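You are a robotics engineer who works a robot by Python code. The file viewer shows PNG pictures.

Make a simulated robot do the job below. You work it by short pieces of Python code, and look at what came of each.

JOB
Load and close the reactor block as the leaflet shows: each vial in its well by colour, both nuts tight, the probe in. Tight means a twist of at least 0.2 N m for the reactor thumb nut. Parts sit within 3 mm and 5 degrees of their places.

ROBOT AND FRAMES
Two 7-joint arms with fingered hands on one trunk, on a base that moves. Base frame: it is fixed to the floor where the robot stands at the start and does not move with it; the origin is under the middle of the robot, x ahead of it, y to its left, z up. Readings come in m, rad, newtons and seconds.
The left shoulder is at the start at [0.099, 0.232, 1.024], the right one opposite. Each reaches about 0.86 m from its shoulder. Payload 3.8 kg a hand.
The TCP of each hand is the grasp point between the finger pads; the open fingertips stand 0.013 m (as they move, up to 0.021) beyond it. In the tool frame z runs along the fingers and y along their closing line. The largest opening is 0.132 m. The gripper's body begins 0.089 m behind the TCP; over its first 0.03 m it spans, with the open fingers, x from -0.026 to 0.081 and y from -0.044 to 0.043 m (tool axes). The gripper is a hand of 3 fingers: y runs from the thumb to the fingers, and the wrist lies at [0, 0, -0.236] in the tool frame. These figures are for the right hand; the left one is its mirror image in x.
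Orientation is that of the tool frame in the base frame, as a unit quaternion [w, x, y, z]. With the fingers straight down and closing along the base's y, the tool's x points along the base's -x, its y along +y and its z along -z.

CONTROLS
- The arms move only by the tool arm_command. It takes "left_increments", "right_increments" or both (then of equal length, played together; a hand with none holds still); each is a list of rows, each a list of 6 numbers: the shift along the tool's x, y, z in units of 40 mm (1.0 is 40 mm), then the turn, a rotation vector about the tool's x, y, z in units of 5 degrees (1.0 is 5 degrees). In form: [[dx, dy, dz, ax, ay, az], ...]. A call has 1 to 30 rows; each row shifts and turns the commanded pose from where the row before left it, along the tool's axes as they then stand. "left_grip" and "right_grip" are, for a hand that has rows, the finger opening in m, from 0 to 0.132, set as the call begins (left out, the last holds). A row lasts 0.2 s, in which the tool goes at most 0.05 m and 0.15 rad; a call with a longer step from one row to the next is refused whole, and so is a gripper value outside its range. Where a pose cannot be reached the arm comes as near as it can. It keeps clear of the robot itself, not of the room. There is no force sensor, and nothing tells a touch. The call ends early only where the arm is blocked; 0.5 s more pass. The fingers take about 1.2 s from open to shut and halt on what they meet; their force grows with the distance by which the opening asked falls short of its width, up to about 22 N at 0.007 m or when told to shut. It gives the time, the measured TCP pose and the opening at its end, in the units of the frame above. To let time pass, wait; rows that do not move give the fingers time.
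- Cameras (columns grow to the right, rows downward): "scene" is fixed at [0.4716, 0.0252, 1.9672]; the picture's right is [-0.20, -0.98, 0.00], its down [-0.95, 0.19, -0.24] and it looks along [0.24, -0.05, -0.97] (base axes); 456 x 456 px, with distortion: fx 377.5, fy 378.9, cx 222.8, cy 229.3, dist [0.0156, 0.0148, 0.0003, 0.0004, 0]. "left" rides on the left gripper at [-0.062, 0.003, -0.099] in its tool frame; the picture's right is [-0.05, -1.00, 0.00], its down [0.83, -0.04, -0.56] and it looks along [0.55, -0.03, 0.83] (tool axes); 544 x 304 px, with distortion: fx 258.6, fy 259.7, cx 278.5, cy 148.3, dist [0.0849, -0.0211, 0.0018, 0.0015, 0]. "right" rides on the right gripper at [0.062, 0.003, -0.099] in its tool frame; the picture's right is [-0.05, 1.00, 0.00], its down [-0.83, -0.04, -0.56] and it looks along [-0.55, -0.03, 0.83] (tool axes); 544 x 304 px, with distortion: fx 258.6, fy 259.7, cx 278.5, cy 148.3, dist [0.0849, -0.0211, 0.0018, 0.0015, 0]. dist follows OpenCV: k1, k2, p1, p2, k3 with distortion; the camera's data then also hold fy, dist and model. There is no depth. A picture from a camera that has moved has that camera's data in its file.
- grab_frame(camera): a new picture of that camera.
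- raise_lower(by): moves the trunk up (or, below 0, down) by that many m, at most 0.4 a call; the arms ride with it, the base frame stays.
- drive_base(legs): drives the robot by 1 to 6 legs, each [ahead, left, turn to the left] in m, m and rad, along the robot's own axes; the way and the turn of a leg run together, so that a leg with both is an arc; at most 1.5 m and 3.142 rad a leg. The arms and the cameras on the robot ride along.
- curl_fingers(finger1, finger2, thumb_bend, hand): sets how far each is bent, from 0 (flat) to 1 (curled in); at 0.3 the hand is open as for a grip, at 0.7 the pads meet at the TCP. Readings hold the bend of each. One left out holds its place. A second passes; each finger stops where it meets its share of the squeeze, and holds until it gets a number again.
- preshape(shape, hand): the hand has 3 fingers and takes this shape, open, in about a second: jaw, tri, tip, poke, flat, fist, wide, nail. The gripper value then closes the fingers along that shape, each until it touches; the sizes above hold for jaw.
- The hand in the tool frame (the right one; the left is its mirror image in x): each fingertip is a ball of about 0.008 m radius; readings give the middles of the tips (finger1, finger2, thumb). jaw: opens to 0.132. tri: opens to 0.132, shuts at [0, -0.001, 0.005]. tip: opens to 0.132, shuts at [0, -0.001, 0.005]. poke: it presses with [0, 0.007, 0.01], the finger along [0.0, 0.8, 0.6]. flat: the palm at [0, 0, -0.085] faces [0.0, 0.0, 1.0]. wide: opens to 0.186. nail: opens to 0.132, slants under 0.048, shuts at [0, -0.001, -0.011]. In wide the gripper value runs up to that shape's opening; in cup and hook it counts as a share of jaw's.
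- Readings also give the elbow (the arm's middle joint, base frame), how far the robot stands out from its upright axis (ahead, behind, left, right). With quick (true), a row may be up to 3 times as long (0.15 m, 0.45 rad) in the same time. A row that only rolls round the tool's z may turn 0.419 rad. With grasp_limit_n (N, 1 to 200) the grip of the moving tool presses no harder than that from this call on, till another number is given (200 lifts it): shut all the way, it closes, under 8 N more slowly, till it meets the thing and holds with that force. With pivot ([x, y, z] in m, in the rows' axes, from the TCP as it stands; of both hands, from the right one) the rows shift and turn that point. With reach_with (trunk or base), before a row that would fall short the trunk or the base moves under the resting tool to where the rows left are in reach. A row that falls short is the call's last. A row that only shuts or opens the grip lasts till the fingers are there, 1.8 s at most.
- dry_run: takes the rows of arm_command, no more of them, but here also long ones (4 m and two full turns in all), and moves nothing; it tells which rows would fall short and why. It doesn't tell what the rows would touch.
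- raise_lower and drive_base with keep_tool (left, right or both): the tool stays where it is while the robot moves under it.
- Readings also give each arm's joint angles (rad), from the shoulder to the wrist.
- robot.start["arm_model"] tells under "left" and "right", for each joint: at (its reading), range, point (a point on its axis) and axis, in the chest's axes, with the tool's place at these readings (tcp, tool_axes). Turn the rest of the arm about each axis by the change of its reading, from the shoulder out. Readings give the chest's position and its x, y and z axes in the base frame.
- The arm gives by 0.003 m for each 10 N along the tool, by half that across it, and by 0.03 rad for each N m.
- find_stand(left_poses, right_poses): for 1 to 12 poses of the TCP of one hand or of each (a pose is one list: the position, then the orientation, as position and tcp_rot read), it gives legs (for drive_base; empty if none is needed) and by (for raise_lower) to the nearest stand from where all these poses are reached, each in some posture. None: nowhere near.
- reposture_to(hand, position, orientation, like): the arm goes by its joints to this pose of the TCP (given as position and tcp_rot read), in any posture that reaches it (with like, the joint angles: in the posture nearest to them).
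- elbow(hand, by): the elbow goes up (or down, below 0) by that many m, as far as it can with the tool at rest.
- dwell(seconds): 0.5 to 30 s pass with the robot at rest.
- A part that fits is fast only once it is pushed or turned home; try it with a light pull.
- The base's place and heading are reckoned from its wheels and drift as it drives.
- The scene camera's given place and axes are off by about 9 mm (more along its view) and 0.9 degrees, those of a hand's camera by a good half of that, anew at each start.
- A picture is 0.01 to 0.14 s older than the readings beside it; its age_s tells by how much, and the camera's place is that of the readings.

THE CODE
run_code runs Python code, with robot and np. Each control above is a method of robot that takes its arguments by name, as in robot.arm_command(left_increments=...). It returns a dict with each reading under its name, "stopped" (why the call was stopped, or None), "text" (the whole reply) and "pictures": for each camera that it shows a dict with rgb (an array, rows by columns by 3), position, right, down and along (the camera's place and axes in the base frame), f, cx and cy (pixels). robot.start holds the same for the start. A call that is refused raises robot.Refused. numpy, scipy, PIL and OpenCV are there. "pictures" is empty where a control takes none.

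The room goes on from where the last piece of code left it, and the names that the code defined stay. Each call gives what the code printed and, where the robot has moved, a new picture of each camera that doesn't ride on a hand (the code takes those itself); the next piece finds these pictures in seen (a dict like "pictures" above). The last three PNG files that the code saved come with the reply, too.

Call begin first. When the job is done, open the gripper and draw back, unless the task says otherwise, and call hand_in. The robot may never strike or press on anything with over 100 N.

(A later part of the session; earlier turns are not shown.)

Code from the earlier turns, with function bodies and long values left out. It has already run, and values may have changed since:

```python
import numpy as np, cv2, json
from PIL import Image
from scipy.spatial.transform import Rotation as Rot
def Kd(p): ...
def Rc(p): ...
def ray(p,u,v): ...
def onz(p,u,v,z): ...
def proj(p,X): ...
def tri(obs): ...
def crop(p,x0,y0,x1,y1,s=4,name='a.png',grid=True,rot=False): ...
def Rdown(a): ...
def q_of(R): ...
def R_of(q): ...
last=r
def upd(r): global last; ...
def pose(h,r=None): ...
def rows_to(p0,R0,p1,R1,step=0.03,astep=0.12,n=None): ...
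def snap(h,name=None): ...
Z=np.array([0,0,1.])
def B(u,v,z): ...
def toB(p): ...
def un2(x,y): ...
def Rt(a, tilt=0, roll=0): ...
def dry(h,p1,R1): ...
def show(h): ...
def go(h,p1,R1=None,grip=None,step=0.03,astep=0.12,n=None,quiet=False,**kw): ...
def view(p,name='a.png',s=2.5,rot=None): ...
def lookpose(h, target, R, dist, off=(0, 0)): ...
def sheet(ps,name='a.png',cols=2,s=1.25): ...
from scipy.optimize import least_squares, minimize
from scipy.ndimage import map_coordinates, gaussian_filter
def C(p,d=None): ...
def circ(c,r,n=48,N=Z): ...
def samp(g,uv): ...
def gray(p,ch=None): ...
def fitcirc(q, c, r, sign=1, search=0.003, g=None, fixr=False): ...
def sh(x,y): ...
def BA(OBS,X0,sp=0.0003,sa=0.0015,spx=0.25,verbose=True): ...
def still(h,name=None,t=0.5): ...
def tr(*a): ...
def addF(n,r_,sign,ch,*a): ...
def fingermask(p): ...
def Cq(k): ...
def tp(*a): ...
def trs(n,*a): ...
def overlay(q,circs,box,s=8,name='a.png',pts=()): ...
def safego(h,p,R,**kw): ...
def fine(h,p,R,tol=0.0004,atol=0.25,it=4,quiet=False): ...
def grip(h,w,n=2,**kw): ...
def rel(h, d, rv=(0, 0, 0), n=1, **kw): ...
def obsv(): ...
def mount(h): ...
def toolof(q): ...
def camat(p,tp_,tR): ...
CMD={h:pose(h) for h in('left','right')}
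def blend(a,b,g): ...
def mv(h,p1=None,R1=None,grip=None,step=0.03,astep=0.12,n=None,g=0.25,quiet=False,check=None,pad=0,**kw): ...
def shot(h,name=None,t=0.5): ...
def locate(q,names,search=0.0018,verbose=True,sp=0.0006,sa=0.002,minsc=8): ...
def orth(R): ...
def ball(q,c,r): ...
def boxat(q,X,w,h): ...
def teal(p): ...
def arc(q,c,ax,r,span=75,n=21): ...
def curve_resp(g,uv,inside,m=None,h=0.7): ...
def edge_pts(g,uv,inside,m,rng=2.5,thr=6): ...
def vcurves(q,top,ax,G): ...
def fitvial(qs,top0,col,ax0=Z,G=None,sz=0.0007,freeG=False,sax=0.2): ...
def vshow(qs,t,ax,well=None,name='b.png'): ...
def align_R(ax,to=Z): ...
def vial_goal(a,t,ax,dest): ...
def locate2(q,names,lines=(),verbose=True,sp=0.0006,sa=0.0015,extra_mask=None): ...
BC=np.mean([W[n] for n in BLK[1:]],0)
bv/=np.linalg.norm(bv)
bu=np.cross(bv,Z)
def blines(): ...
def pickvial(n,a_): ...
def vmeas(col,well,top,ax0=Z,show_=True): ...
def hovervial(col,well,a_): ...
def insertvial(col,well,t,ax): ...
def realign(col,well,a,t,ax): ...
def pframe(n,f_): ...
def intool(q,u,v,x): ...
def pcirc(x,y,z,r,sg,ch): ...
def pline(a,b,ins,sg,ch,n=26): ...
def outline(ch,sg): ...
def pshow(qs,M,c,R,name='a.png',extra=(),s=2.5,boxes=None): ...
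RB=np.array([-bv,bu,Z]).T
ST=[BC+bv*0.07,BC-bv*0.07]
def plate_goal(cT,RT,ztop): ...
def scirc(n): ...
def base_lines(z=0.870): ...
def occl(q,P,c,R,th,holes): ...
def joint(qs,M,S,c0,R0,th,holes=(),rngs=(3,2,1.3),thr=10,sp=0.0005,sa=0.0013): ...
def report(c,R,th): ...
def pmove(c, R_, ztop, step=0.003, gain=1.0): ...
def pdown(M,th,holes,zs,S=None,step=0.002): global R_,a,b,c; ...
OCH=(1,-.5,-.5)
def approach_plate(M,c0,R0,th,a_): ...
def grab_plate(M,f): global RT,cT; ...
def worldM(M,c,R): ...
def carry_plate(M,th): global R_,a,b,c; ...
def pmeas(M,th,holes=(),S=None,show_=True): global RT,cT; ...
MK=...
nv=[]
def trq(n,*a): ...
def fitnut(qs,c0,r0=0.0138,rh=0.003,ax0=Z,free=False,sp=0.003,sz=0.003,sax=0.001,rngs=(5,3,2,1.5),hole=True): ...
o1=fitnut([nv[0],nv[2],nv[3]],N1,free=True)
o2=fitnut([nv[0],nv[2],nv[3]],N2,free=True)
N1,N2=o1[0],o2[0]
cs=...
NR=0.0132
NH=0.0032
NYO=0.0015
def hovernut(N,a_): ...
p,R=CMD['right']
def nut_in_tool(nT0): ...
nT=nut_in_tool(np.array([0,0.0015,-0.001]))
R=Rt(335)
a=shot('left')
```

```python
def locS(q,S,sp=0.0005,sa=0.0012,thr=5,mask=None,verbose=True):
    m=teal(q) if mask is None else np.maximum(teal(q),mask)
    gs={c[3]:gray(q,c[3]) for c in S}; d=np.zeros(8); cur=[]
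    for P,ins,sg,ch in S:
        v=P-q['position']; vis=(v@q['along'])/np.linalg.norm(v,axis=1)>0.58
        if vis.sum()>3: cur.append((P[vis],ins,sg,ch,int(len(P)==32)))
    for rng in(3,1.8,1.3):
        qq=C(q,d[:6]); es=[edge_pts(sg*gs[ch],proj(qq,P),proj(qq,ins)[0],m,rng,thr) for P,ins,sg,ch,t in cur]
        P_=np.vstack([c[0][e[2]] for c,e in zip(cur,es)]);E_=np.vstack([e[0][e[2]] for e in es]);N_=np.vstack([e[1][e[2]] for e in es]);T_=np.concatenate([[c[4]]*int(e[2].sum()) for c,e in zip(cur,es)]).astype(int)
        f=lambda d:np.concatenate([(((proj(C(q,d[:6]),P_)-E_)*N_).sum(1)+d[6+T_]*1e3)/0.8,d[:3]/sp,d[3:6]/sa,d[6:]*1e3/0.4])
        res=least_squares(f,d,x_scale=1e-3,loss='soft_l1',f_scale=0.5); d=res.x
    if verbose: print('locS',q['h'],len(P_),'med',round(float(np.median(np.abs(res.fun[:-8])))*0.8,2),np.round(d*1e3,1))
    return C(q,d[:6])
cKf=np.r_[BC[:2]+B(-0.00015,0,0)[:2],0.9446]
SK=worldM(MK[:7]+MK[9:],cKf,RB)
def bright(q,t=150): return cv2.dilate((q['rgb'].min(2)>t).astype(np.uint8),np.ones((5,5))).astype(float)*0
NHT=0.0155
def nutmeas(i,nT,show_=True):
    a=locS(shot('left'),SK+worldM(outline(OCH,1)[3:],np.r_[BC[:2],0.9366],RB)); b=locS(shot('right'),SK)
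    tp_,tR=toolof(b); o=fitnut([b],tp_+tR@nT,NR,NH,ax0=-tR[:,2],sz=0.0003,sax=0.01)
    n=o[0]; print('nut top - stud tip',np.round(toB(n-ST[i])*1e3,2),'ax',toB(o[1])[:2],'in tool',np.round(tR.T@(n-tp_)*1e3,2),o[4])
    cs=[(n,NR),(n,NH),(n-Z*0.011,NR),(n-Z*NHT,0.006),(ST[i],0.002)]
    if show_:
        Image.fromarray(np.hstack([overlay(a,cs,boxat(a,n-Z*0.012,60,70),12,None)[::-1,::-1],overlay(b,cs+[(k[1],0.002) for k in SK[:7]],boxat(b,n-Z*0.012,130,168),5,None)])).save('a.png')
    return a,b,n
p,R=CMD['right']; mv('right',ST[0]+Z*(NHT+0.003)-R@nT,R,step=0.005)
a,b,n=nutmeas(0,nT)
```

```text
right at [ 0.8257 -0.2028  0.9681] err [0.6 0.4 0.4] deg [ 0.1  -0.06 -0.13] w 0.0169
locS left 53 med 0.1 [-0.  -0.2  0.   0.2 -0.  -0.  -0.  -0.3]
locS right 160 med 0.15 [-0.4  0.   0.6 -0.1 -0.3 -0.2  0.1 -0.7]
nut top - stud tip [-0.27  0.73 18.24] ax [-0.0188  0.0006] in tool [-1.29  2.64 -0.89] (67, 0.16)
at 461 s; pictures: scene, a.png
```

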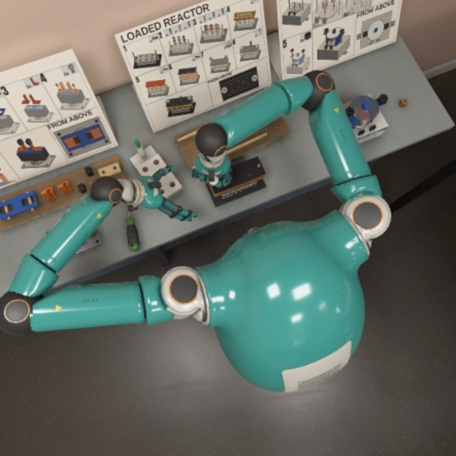

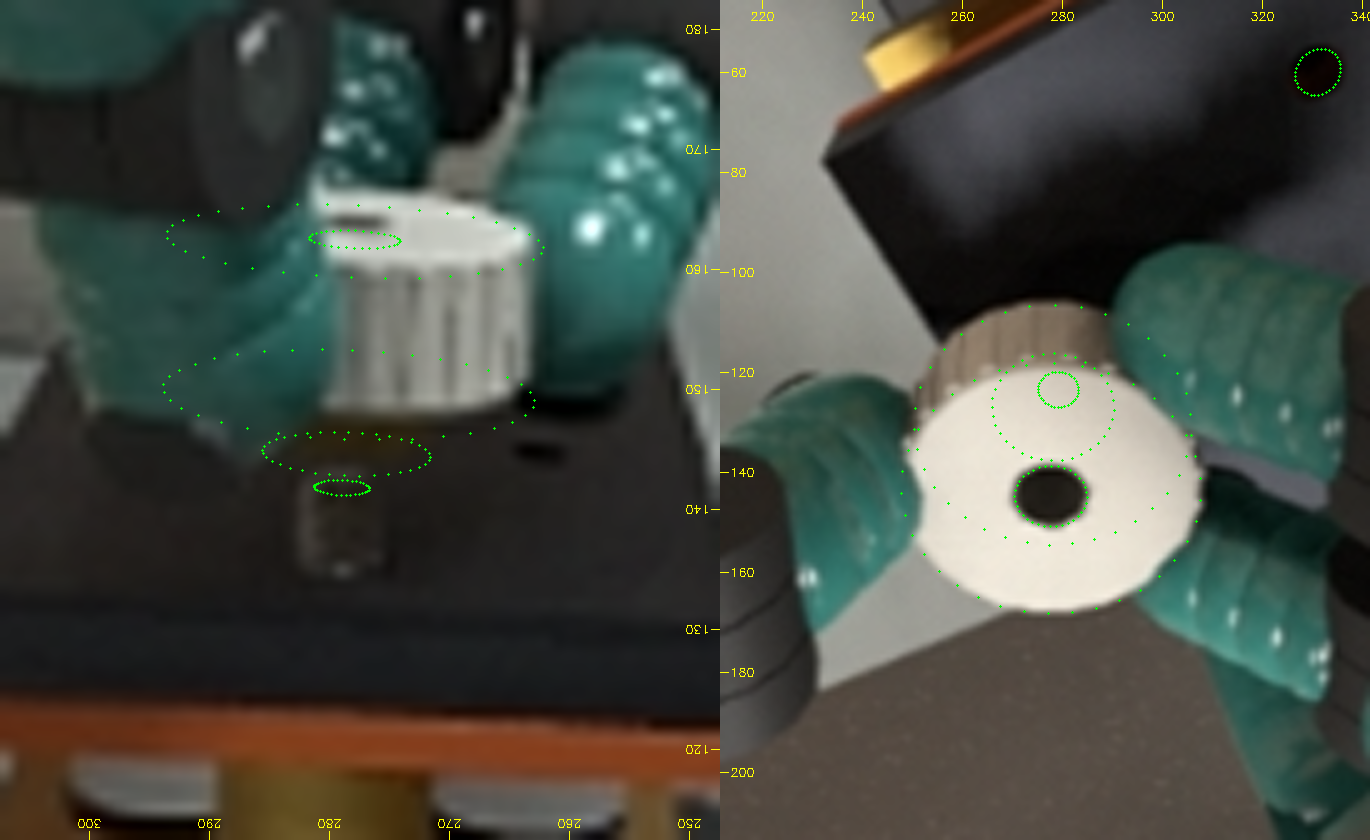

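```python
aobs=a
def nutz(i,z0,img=None,rng=4):
    q=dict(aobs); q['rgb']=(img if img is not None else shot('left')['rgb']); g=gray(q,(.6,0,.4)); m=teal(q); z=z0
    for r_ in(rng,2):
        c=np.r_[ST[i][:2],z-0.0105]; P=arc(q,c,Z,0.013,65,31); uv=proj(q,P)
        e,nn,ok=edge_pts(g,uv,proj(q,c+Z*0.005)[0],m,r_,15)
        if ok.sum()<3: return None,q
        dz=((proj(q,P+Z*0.001)-uv)*nn).sum(1); z+=0.001*np.median((((e-uv)*nn).sum(1)/dz)[ok])
    return z,q
def nview(qs,i,name='a.png'):
    ims=[crop(q,*boxat(q,ST[i]+Z*0.004,56,50),6,None,grid=False)[::-1,::-1] for q in qs]
    while len(ims)%4: ims.append(ims[0]*0)
    Image.fromarray(np.vstack([np.hstack(ims[k:k+4]) for k in range(0,len(ims),4)])).save(name)
z,q=nutz(0,n[2]); print(z); qs=[q]
p,R=CMD['right']; mv('right',p+B(0,-0.0006,-0.0015),R,g=0)
for k in range(4):
    z,q=nutz(0,z-0.001); qs.append(q); print('cmd',CMD['right'][0][2],'nut',z)
    if k<3: p,R=CMD['right']; mv('right',p-Z*0.0015,R,g=0)
nview(qs,0)
```

```text
0.9697167907141168
right at [ 0.8246 -0.2045  0.9668] err [-0.6 -0.9  0.5] deg [ 0.08 -0.05 -0.1 ] w 0.0169
cmd 0.9663367709075223 nut 0.9688018799916167
right at [ 0.8242 -0.2042  0.9648] err [-1.  -0.6 -0. ] deg [ 0.08 -0.05 -0.1 ] w 0.0169
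cmd 0.9648367709075224 nut 0.9666759629993683
right at [ 0.8239 -0.2049  0.9639] err [-1.2 -1.2  0.6] deg [ 0.08 -0.05 -0.1 ] w 0.017
cmd 0.9633367709075225 nut 0.9652542609262524
right at [ 0.8239 -0.2026  0.9621] err [-1.3  1.   0.3] deg [-0.03 -0.01 -0.1 ] w 0.017
cmd 0.9618367709075225 nut 0.9634328878936225
at 466 s; pictures: scene, a.png
```

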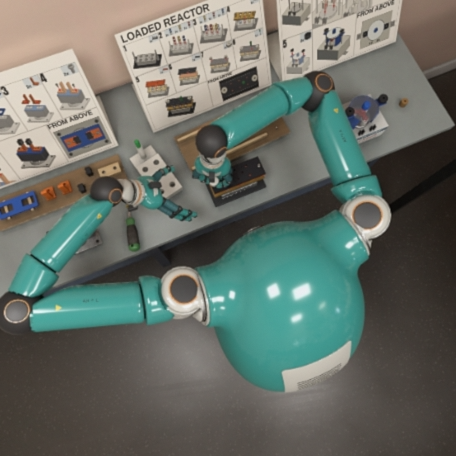

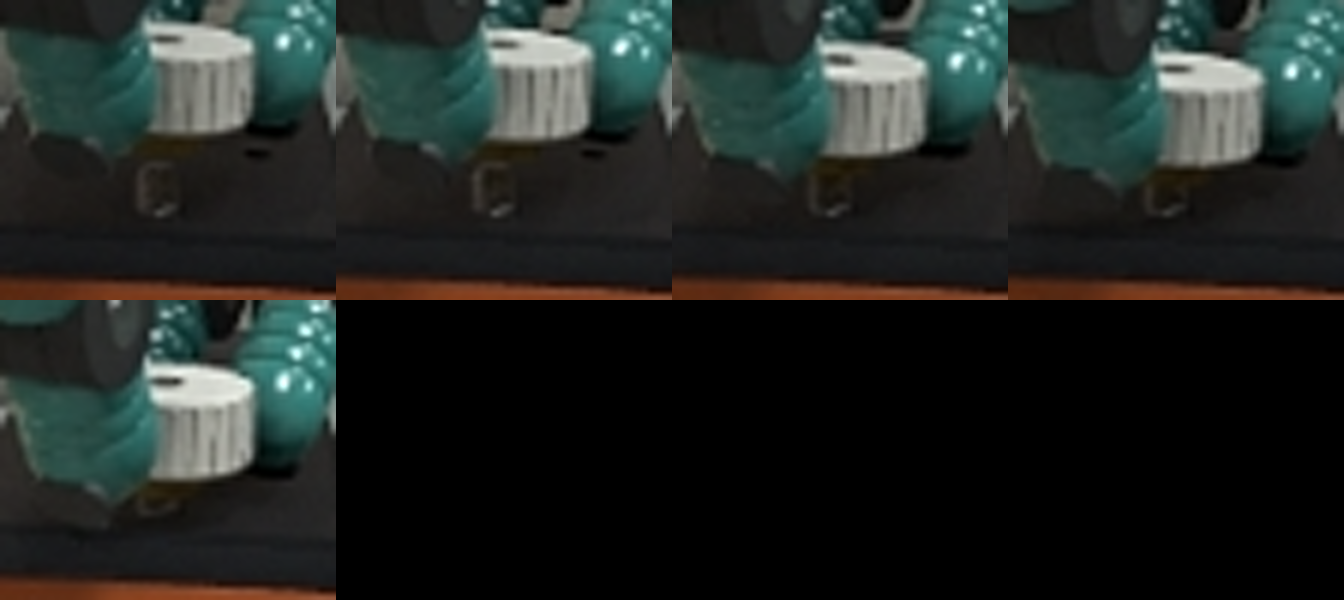

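```python
qs=[q]
for k in range(2):
    p,R=CMD['right']; mv('right',p-Z*0.0013,R,g=0)
    z0=z; z,q=nutz(0,z-0.0007); qs.append(q); print('cmd',CMD['right'][0][2],'nut',z)
    if z0-z<0.0004: break
nview(qs,0,'b.png')
a,b,n=nutmeas(0,nT)
```

```text
right at [ 0.8239 -0.2026  0.9618] err [-1.3  1.   1.3] deg [ 0.08 -0.05 -0.1 ] w 0.0175
cmd 0.9605367709075225 nut 0.9634148260440213
locS left 31 med 0.09 [-0.1 -0.1  0.   0.1 -0.2  0.  -0.1 -0.1]
locS right 139 med 0.14 [-0.4 -0.2  0.4  0.  -0.3 -0.3  0.1 -0.7]
nut top - stud tip [-0.91  0.5  11.64] ax [-0.009   0.0007] in tool [-1.4   2.52 -0.95] (68, 0.14)
at 470 s; pictures: scene, b.png, a.png
```

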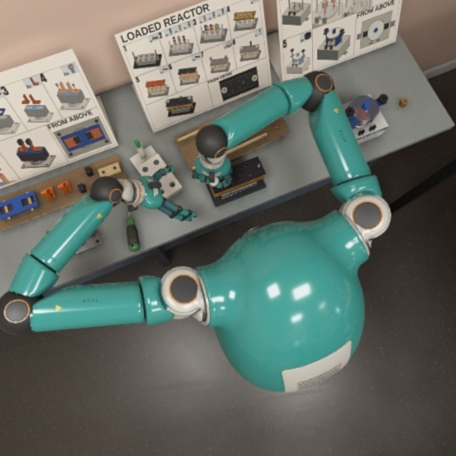

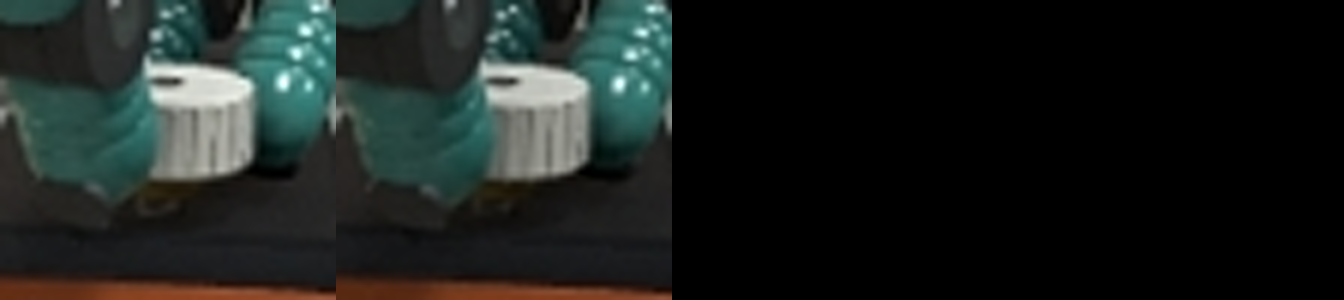

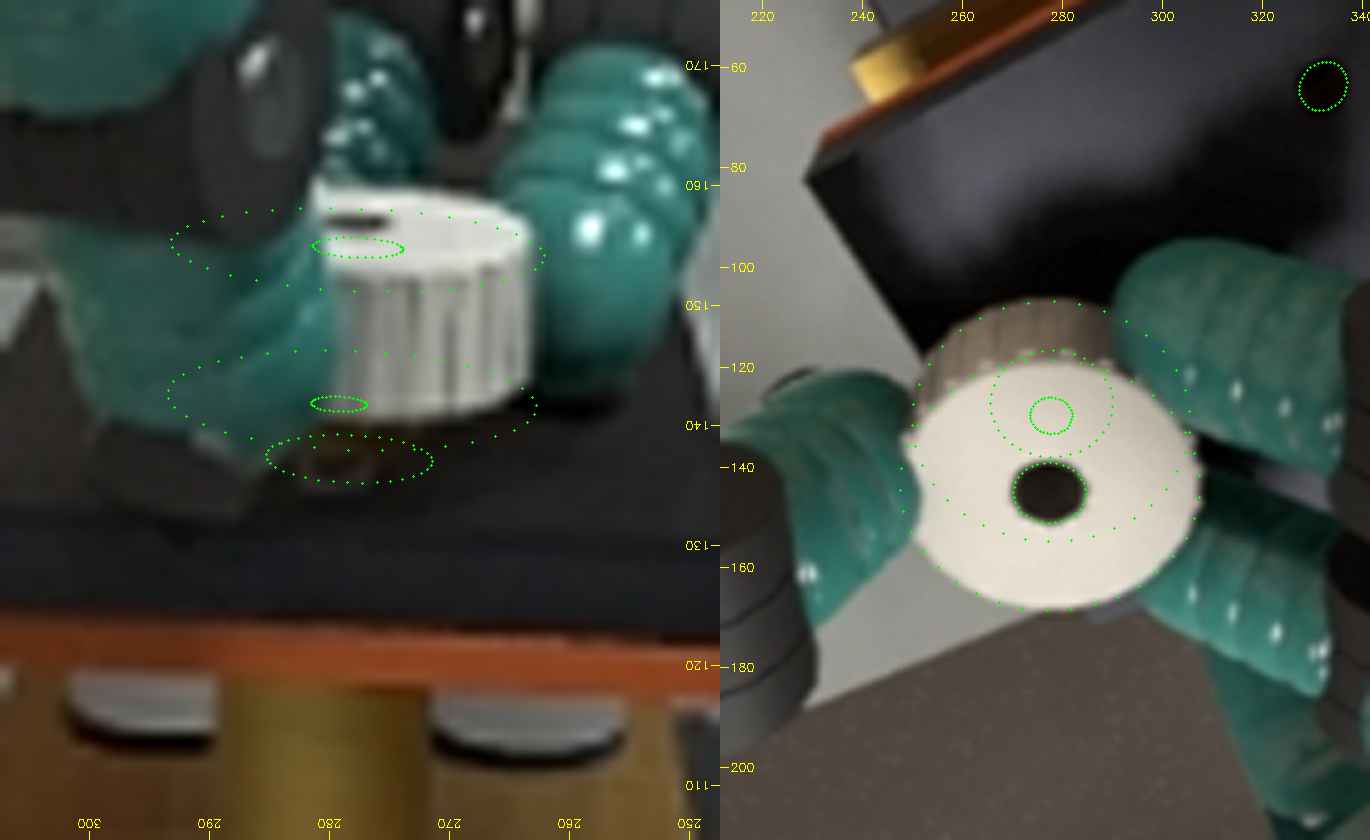

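```python
def turn(deg,dz=0.0,nT_=None,astep=0.13,h='right',**kw):
    nn=np.array(nT if nT_ is None else nT_)*[1,1,0]
    p,R=CMD[h]; axp=p+R@nn; n=max(1,int(np.ceil(abs(np.radians(deg))/astep))); rows=[]
    Q=Rot.from_rotvec([0,0,np.radians(deg)/n]).as_matrix()
    for k in range(n):
        R2=R@Q; axp=axp+Z*dz/n; p2=axp-R2@nn
        rows.append([float(x) for x in np.r_[R.T@(p2-p)/0.04,0,0,deg/n/5]]); p,R=p2,R2
    while rows:
        r=upd(robot.arm_command(**{h+'_increments':rows[:30]},**kw)); rows=rows[30:]
        if r.get('stopped'): CMD[h]=pose(h); raise RuntimeError(r['text'])
    CMD[h]=(p,R); pm,Rm_=pose(h); ea=np.degrees(Rot.from_matrix(R.T@Rm_).as_rotvec())
    xb=toB(Rm_[:,0]); print('turn',deg,'a',round(float(np.degrees(np.arctan2(xb[1],xb[0]))%360),1),'err',np.round(toB(pm-p)*1e3,1),np.round(ea,2),'w',last[h+'_grip_width'],'j7',last[h+'_joint angles'][6])
    return ea
nT=np.array([-0.0008,0.0026,-0.0018])
qs=[q]; bs=[shot('right')]
for k in range(4):
    turn(80,-0.0002)
    z_,q=nutz(0,z); qs.append(q); bs.append(shot('right')); print('nut z',z_); z=z_ or z
nview(qs,0,'b.png')
def bview(bs,name='c.png'):
    ims=[crop(q,232,90,322,180,4,None,grid=False) for q in bs]
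    while len(ims)%4: ims.append(ims[0]*0)
    Image.fromarray(np.vstack([np.hstack(ims[k:k+4]) for k in range(0,len(ims),4)])).save(name)
bview(bs)
```

```text
turn 80 a 255.1 err [-0.8  0.6  1.4] [ 0.02  0.03 -0.18] w 0.0176 j7 -1.08
nut z 0.9629432922934963
turn 80 a 175.1 err [0.1 0.5 1.9] [-0.18 -0.25 -0.11] w 0.0171 j7 0.293
nut z None
turn 80 a 95.2 err [-0.5  0.1  1.3] [-0.15 -0.22 -0.25] w 0.0168 j7 1.635
nut z 0.9627735382731025
turn 80 a 14.9 err [0.6 0.6 0.8] [-0.17  0.09  0.08] w 0.0167 j7 2.927
nut z 0.9622227204883352
at 487 s; pictures: scene, b.png, c.png
```

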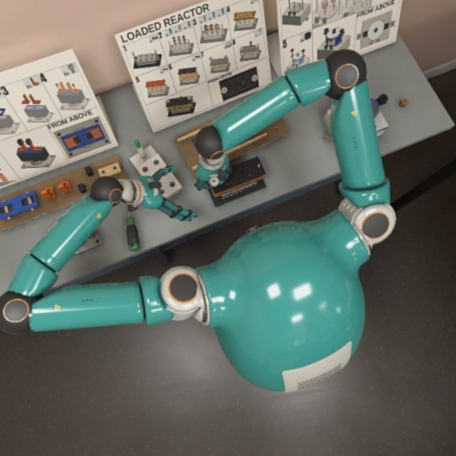

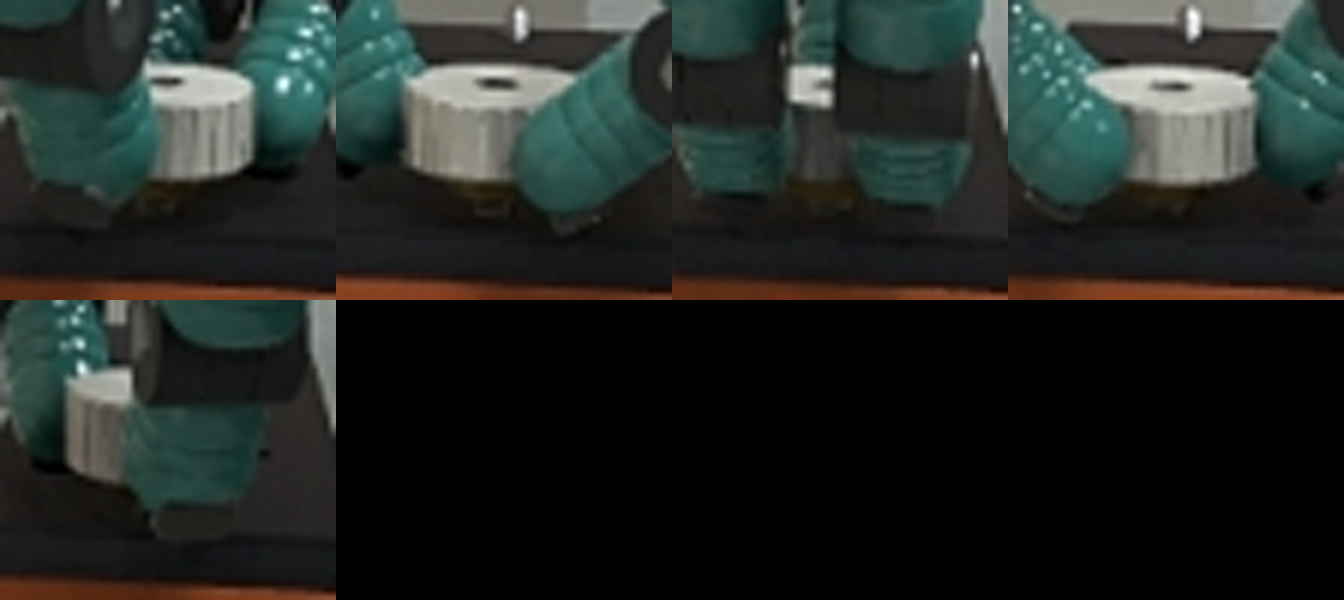

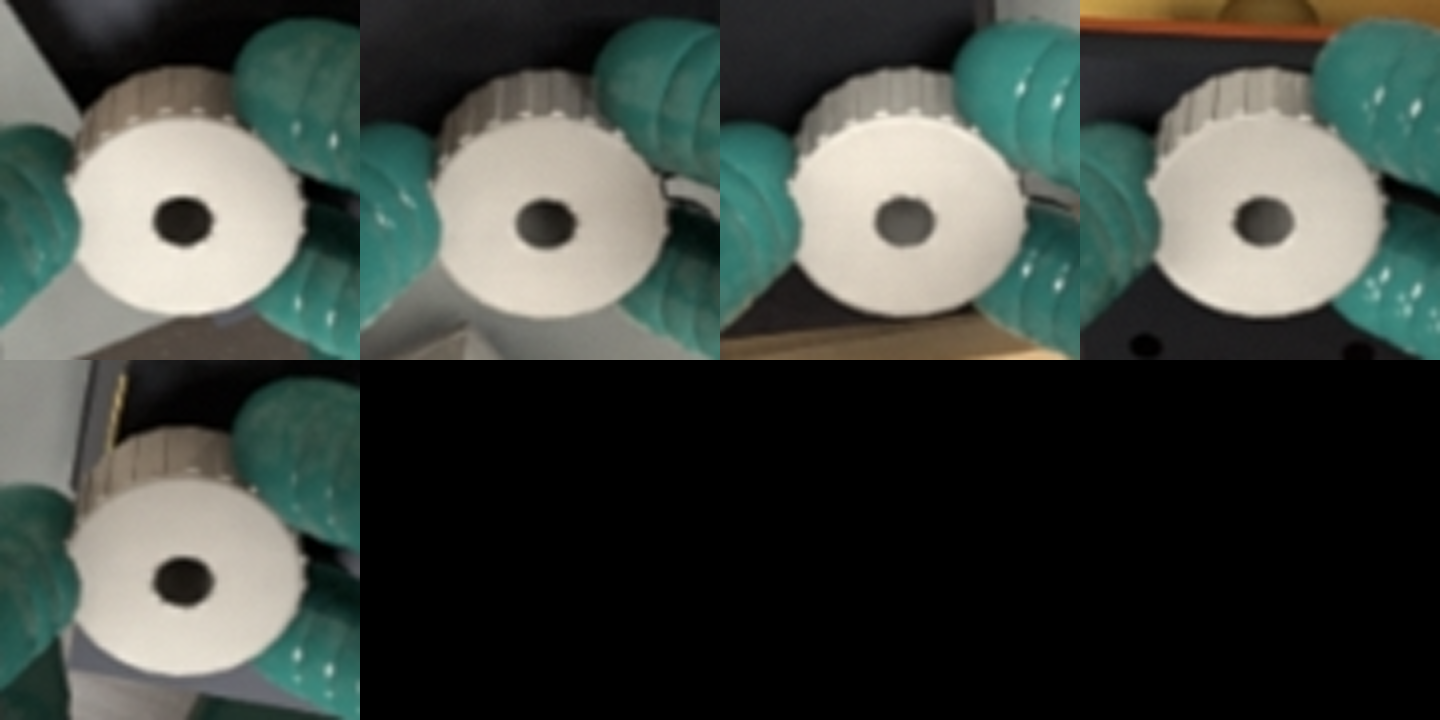

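```python
def knurl(b,nT0=None):
    tp_,tR=toolof(b); o=fitnut([b],tp_+tR@(nT if nT0 is None else nT0),NR,NH,ax0=-tR[:,2],sz=0.0001,sax=0.001,rngs=(4,2,1.5)); n=tR.T@(o[0]-tp_)
    th=np.radians(np.arange(-62,28,0.5)); g=b['rgb'].astype(float).mean(2); pr=0
    for dz in np.linspace(0.002,0.009,8):
        P=n+np.c_[0.0132*np.cos(th),0.0132*np.sin(th),np.full(len(th),dz)]
        pr=pr+samp(g,proj(b,tp_+P@tR.T))/8
    pr=(pr-gaussian_filter(pr,14,mode='nearest'))/gaussian_filter(pr,14,mode='nearest')
    return np.degrees(th),pr,n
for b in bs:
    th,pr,n=knurl(b); w=np.hanning(len(th)); Ns=np.arange(14,45)
    A=np.array([np.sum(pr*w*np.exp(-1j*N*np.radians(th))) for N in Ns]); k=np.abs(A).argmax()
    print(Ns[k],round(abs(A[k]),2),'ph24',round(np.degrees(-np.angle(A[Ns==24][0]))/24,2),np.round(n*1e3,2))
def rewind(zn,i,deg=-320):
    p,R=CMD['right']; mv('right',p+Z*0.0012,R,g=0,quiet=True)
    grip('right',0.036,n=2)
    p,R=CMD['right']; mv('right',np.r_[(ST[i]-R@nT)[:2],zn+0.003],R,g=0.3,quiet=True)
    turn(deg,astep=0.145)
    p,R=CMD['right']; mv('right',np.r_[(ST[i]-R@nT)[:2],zn+0.0003],R,g=0)
rewind(z,0)
z_,q=nutz(0,z); print(z_); nview([qs[0],qs[-1],q],0,'b.png')
a,b,n=nutmeas(0,np.array([-0.0008,0.0026,0.0005]))
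```

```text
23 1.79 ph24 6.13 [-0.83  2.57 -1.78]
22 3.75 ph24 -5.21 [-1.13  2.83 -1.79]
21 0.71 ph24 7.3 [-0.83  2.7  -1.79]
23 2.54 ph24 2.97 [-0.78  2.61 -1.81]
24 2.17 ph24 2.94 [-0.88  2.59 -1.78]
grip 0.0348 [[0.0121, 0.0266, 0.0049], [-0.0117, 0.0265, 0.005], [-0.0002, -0.0275, 0.0041]]
turn -320 a 335.4 err [-0.3 -0.9  2.2] [ 0.28  0.07 -0.43] w 0.0348 j7 -2.454
right at [ 0.8252 -0.204   0.9625] err [ 0.2 -0.6 -0. ] deg [0.3  0.03 0.32] w 0.0348
0.9623909582489979
locS left 21 med 0.1 [-0.5 -0.4  0.   0.4 -0.3 -0.  -0.1 -0.2]
locS right 153 med 0.12 [-0.9  0.2 -0.2 -0.2 -0.  -0.2  0.  -0.7]
nut top - stud tip [-0.38  0.25 11.44] ax [-0.0068  0.0001] in tool [-1.49  2.8   0.67] (94, 0.13)
at 503 s; pictures: scene, b.png, a.png
```

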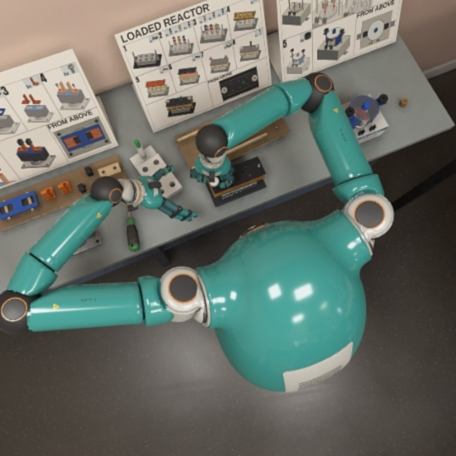

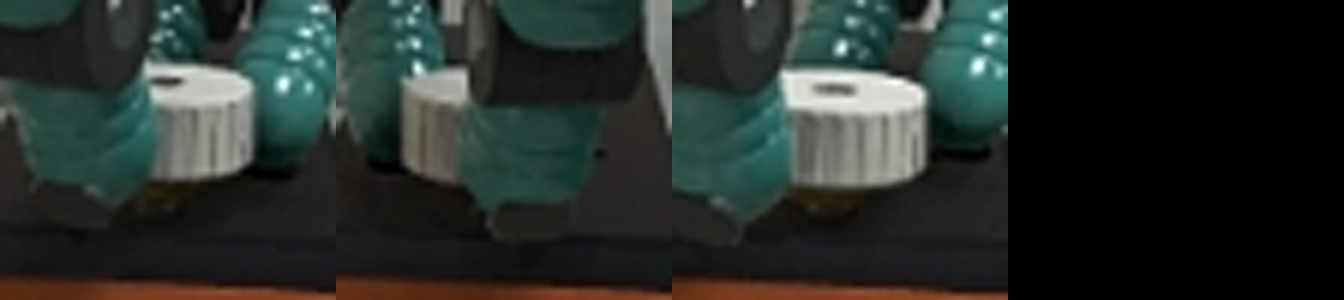

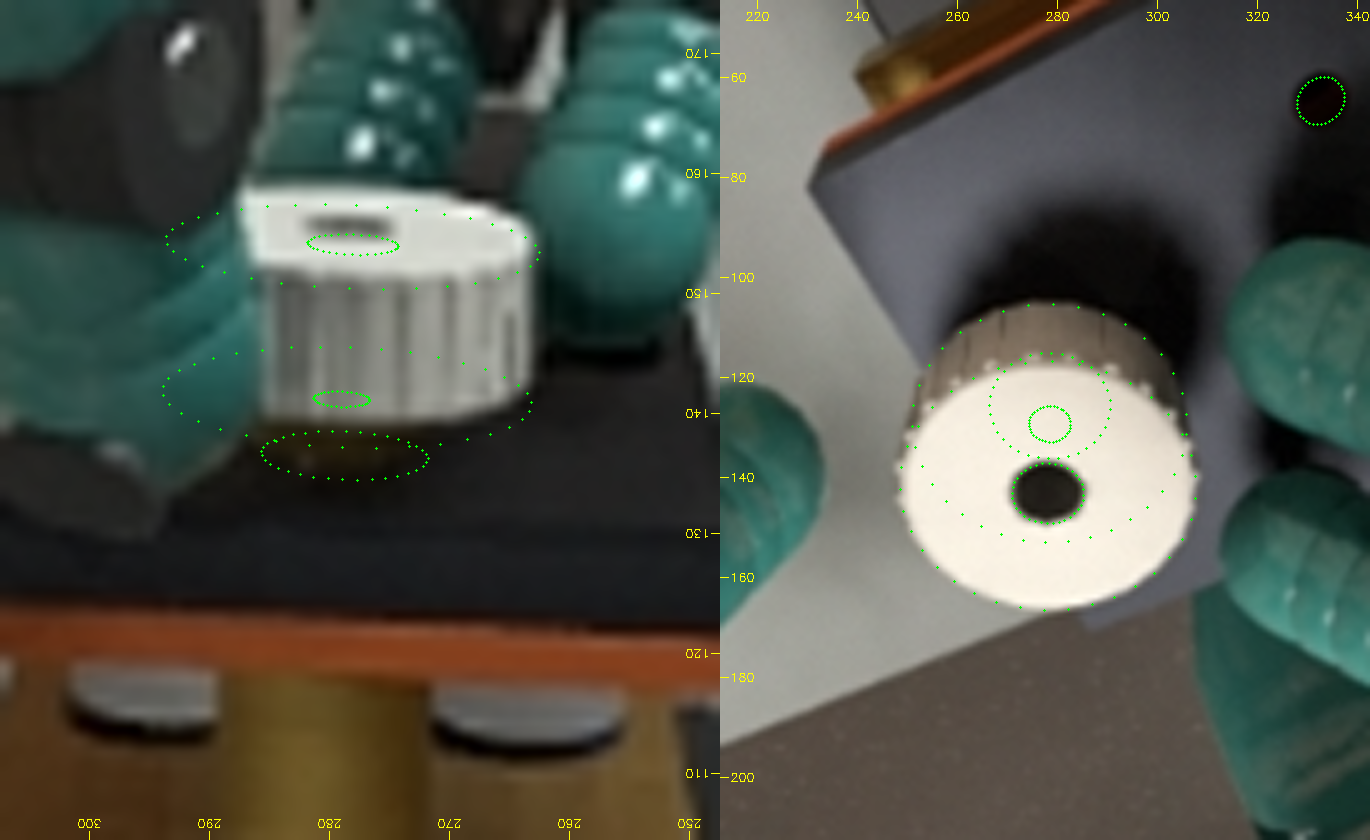

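```python
def knurl(b,nT0=None):
    tp_,tR=toolof(b); o=fitnut([b],tp_+tR@(nT if nT0 is None else nT0),NR,NH,ax0=-tR[:,2],sz=0.0001,sax=0.001,rngs=(4,2,1.5)); n=tR.T@(o[0]-tp_)
    th=np.radians(np.arange(-58,26,0.5)); g=b['rgb'].astype(float).mean(2); pr=0
    for r_ in (0.0131,0.0134,0.0137):
        P=n+np.c_[r_*np.cos(th),r_*np.sin(th),np.zeros(len(th))]
        pr=pr+samp(g,proj(b,tp_+P@tR.T))/3
    pr=pr-gaussian_filter(pr,14,mode='nearest'); w=np.hanning(len(th))
    A=np.sum(pr*w*np.exp(-1j*24*th))/w.sum()*2
    return round(float(np.degrees(-np.angle(A))/24),1),round(float(abs(A)),1),np.round(n[:2]*1e3,1)
print([knurl(b) for b in bs])
def blockshift(img,ref,q):
    out=[]
    for X in (np.r_[BC[:2],0.866]+bv*0.085+bu*0.045,np.r_[BC[:2],0.866]+bv*0.085-bu*0.045):
        x,y=np.round(proj(q,X)[0]).astype(int); t=ref[y-10:y+10,x-10:x+10].astype(np.float32).mean(2); s_=img[y-20:y+20,x-20:x+20].astype(np.float32).mean(2)
        m=cv2.matchTemplate(s_,t,cv2.TM_CCOEFF_NORMED); j,i=np.unravel_index(m.argmax(),m.shape); out.append((int(i-10),int(j-10)))
    return out
refimg=aobs['rgb']
def stroke(i,steps,z,pitch=0.001):
    global qs,bs
    b=shot('right'); qs=[];bs=[b]; k0=knurl(b,nTg); print('start',k0); tot=0
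    for d in steps:
        turn(d,-pitch*d/360); tot+=d
        b=shot('right'); k=knurl(b,nTg); z_,q=nutz(i,z); qs.append(q); bs.append(b); sft=blockshift(q['rgb'],refimg,q)
        dk=(k[0]-k0[0]+7.5)%15-7.5; k0=k
        print('   total',tot,'knurl',k,'d',round(dk,1),'z',None if z_ is None else round(z_,4),'block',sft)
        if abs(dk)>2.0 or np.abs(sft).max()>1: print('   change'); break
    nview(qs,i,'b.png'); bview(bs); return tot
nTg=np.array([-0.0008,0.0026,0.0])
grip('right',0.0,n=2,grasp_limit_n=14)
tot=stroke(0,[37.5]*8+[20],z)
```

```text
[(-4.7, 13.0, array([-0.8,  2.6])), (-5.4, 18.8, array([-1.1,  2.8])), (-6.7, 19.7, array([-0.8,  2.7])), (6.9, 10.5, array([-0.8,  2.6])), (5.9, 4.0, array([-0.9,  2.6]))]
grip 0.0161 [[0.012, 0.0173, 0.005], [-0.0127, 0.0171, 0.0058], [-0.0002, -0.0159, 0.0043]]
start (-2.3, 15.6, array([-1.2,  3.2]))
turn 37.5 a 297.8 err [ 0.7 -0.6  0.1] [ 0.08  0.07 -0.27] w 0.0158 j7 -1.805
   total 37.5 knurl (-1.8, 13.7, array([-0.8,  3.4])) d 0.5 z 0.9622 block [(0, 0), (0, 0)]
turn 37.5 a 260.4 err [0.1 1.  0.1] [ 0.16 -0.04 -0.4 ] w 0.0151 j7 -1.161
   total 75.0 knurl (-1.6, 20.9, array([-0.6,  3.1])) d 0.2 z 0.962 block [(0, 0), (0, 0)]
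turn 37.5 a 222.9 err [ 1.1 -0.1 -0.1] [ 0.18 -0.19 -0.35] w 0.0156 j7 -0.508
   total 112.5 knurl (-1.4, 13.9, array([-0.7,  2.9])) d 0.2 z 0.9617 block [(0, 0), (0, 0)]
turn 37.5 a 185.3 err [-0.2  1.4 -1.2] [ 0.   -0.35 -0.31] w 0.0157 j7 0.14
   total 150.0 knurl (-2.5, 18.4, array([-0.9,  3. ])) d -1.1 z 0.9617 block [(0, 0), (0, 0)]
turn 37.5 a 147.7 err [-0.2 -0.2  0.2] [ 0.07 -0.   -0.17] w 0.0162 j7 0.784
   total 187.5 knurl (-3.2, 13.1, array([-0.8,  3.5])) d -0.7 z None block [(0, 0), (0, 0)]
turn 37.5 a 110.0 err [-0.4 -0.4  1.2] [-0.23 -0.1  -0.02] w 0.0154 j7 1.422
   total 225.0 knurl (-3.7, 12.2, array([-0.5,  3.5])) d -0.5 z 0.9616 block [(0, 0), (0, 0)]
turn 37.5 a 72.8 err [-1.  -0.3  0.4] [-0.14  0.22 -0.28] w 0.0149 j7 2.051
   total 262.5 knurl (-3.4, 16.0, array([-0.4,  3.5])) d 0.3 z 0.9616 block [(0, 0), (0, 0)]
turn 37.5 a 35.5 err [-0.2  0.4  1.4] [ 0.08 -0.07 -0.51] w 0.0152 j7 2.667
   total 300.0 knurl (-3.0, 9.9, array([-0.4,  3.3])) d 0.4 z 0.9613 block [(0, 0), (0, 0)]
turn 20 a 15.1 err [-1.2  0.5  1. ] [ 0.04  0.02 -0.12] w 0.0152 j7 3.004
   total 320.0 knurl (-3.4, 5.6, array([-0.3,  3.5])) d -0.4 z 0.9613 block [(-1, 0), (-1, 0)]
at 530 s; pictures: scene, b.png, c.png
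```

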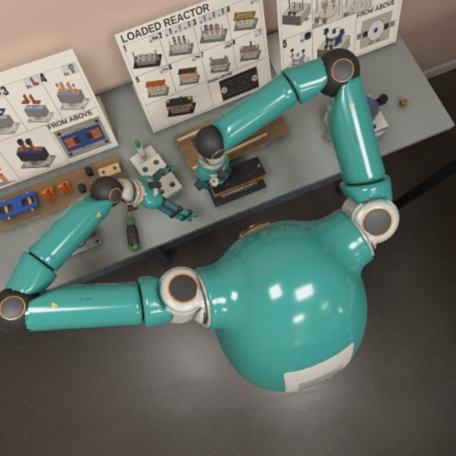

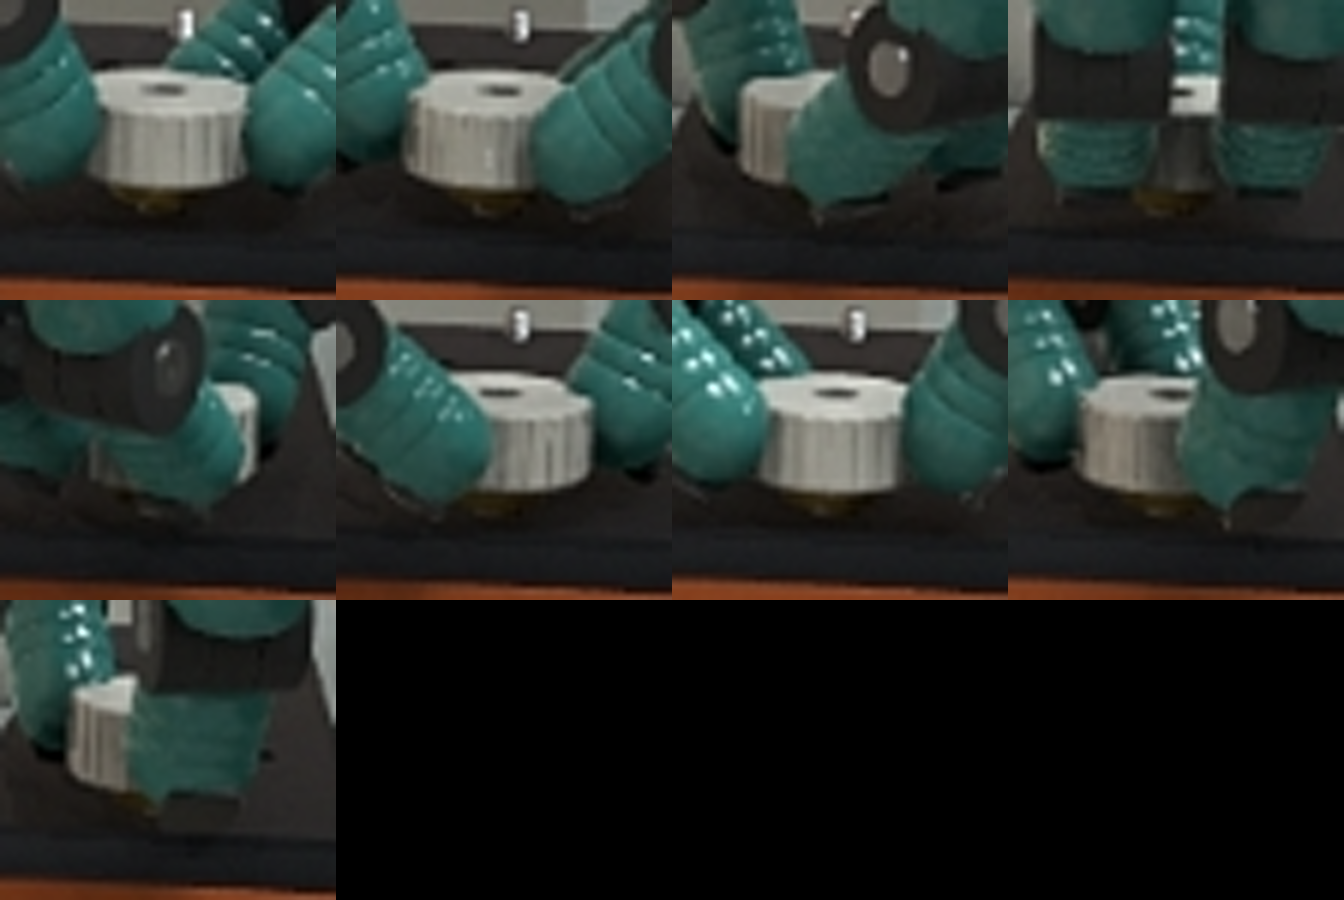

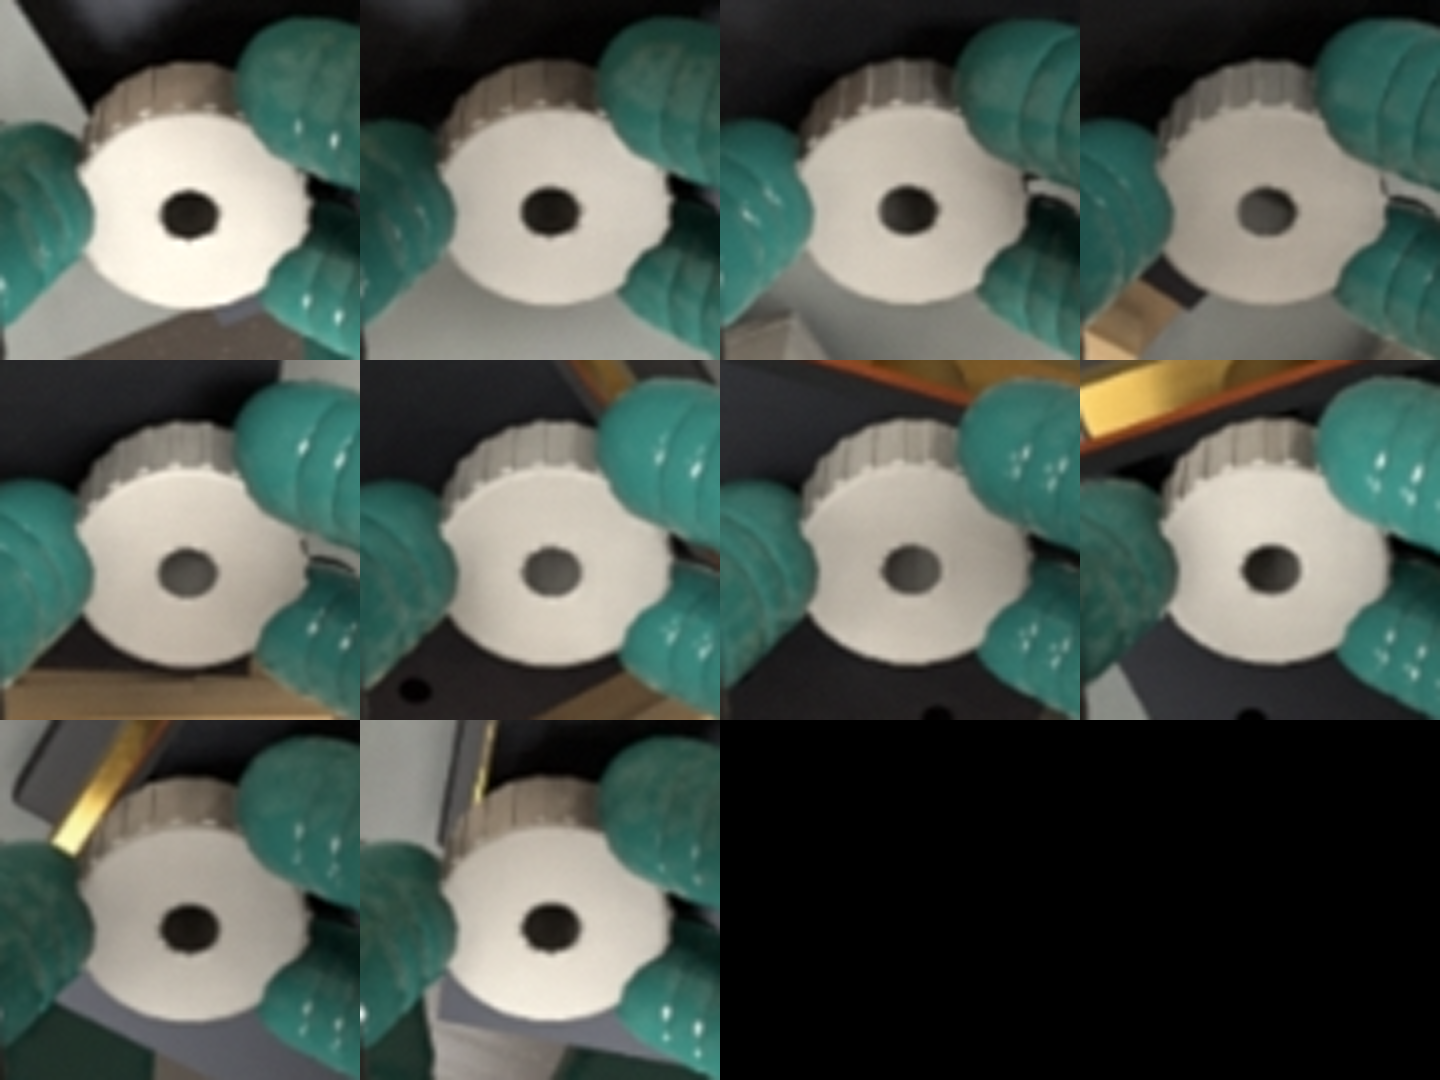

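```python
def cur_a(h='right'):
    xb=toB(CMD[h][1][:,0]); return float(np.degrees(np.arctan2(xb[1],xb[0]))%360)
def rewind(zn,i,a_to=335,dzg=-0.0006):
    grip('right',0.036,n=2)
    p,R=CMD['right']; mv('right',np.r_[(ST[i]-R@nT)[:2],zn+0.003],R,g=0.2,quiet=True)
    turn(cur_a()-a_to,astep=0.145)
    p,R=CMD['right']; R=Rt(cur_a()); mv('right',np.r_[(ST[i]-R@nT)[:2],zn+dzg],R,g=0)
z=0.9613; nT=np.array([-0.0006,0.0029,-0.001]); nTg=np.array([-0.0006,0.0029,-0.0008])
rewind(z,0)
z_,q=nutz(0,z); print(z_,blockshift(q['rgb'],refimg,q))
grip('right',0.0,n=2,grasp_limit_n=14)
tot=stroke(0,[37.5]*8,z)
```

```text
grip 0.0344 [[0.0121, 0.0261, 0.0052], [-0.0118, 0.026, 0.0067], [0.0003, -0.0269, 0.0048]]
turn -319.9424317161303 a 335.0 err [-0.  -0.1 -1. ] [ 0.05 -0.02  0.02] w 0.0345 j7 -2.447
right at [ 0.8244 -0.2026  0.9618] err [-0.6  0.4  1.1] deg [ 0.04  0.11 -0.02] w 0.0345
0.9613854480420317 [(0, 0), (0, 0)]
grip 0.015 [[0.0114, 0.0171, 0.005], [-0.0122, 0.0174, 0.0051], [-0.0001, -0.0155, 0.0045]]
start (2.5, 16.0, array([-0. ,  3.4]))
turn 37.5 a 297.7 err [-0.3 -0.7  0.4] [ 0.51  0.01 -0.17] w 0.015 j7 -1.799
   total 37.5 knurl (3.3, 13.2, array([-0. ,  3.2])) d 0.8 z 0.9614 block [(0, 0), (0, 0)]
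turn 37.5 a 259.9 err [-1.   0.6 -0.5] [ 0.33 -0.16  0.08] w 0.015 j7 -1.145
   total 75.0 knurl (3.6, 19.2, array([0. , 3.3])) d 0.3 z 0.9613 block [(0, 0), (0, 0)]
turn 37.5 a 222.5 err [-0.1  0.9  0.5] [-0.1  -0.05 -0.  ] w 0.015 j7 -0.503
   total 112.5 knurl (3.8, 13.8, array([-0. ,  3.3])) d 0.2 z 0.9612 block [(-1, 0), (-1, 0)]
turn 37.5 a 185.0 err [-0.2  0.5  0.4] [-0.11 -0.02  0.02] w 0.0153 j7 0.143
   total 150.0 knurl (3.8, 19.6, array([-0. ,  3.4])) d 0.0 z 0.9608 block [(0, 0), (-1, 0)]
turn 37.5 a 147.8 err [-0.3 -1.1  0. ] [-0.02 -0.11 -0.3 ] w 0.0153 j7 0.791
   total 187.5 knurl (2.6, 11.9, array([-0. ,  3.5])) d -1.2 z None block [(-1, 0), (-1, 0)]
turn 37.5 a 110.3 err [-0.9  0.9  0.9] [-0.1   0.06 -0.29] w 0.0153 j7 1.431
   total 225.0 knurl (2.9, 13.0, array([-0. ,  3.7])) d 0.3 z 0.9607 block [(-1, 0), (-1, 0)]
turn 37.5 a 72.6 err [-0.6 -0.9  1.2] [-0.25 -0.07 -0.13] w 0.0154 j7 2.068
   total 262.5 knurl (3.3, 17.6, array([0.1, 3.6])) d 0.4 z 0.9605 block [(0, -1), (-1, 0)]
turn 37.5 a 34.9 err [-1.3  0.7  2.4] [0.02 0.26 0.09] w 0.0153 j7 2.691
   total 300.0 knurl (3.5, 8.6, array([0.3, 3.5])) d 0.2 z 0.9603 block [(0, 0), (0, 0)]
at 566 s; pictures: scene, b.png, c.png
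```

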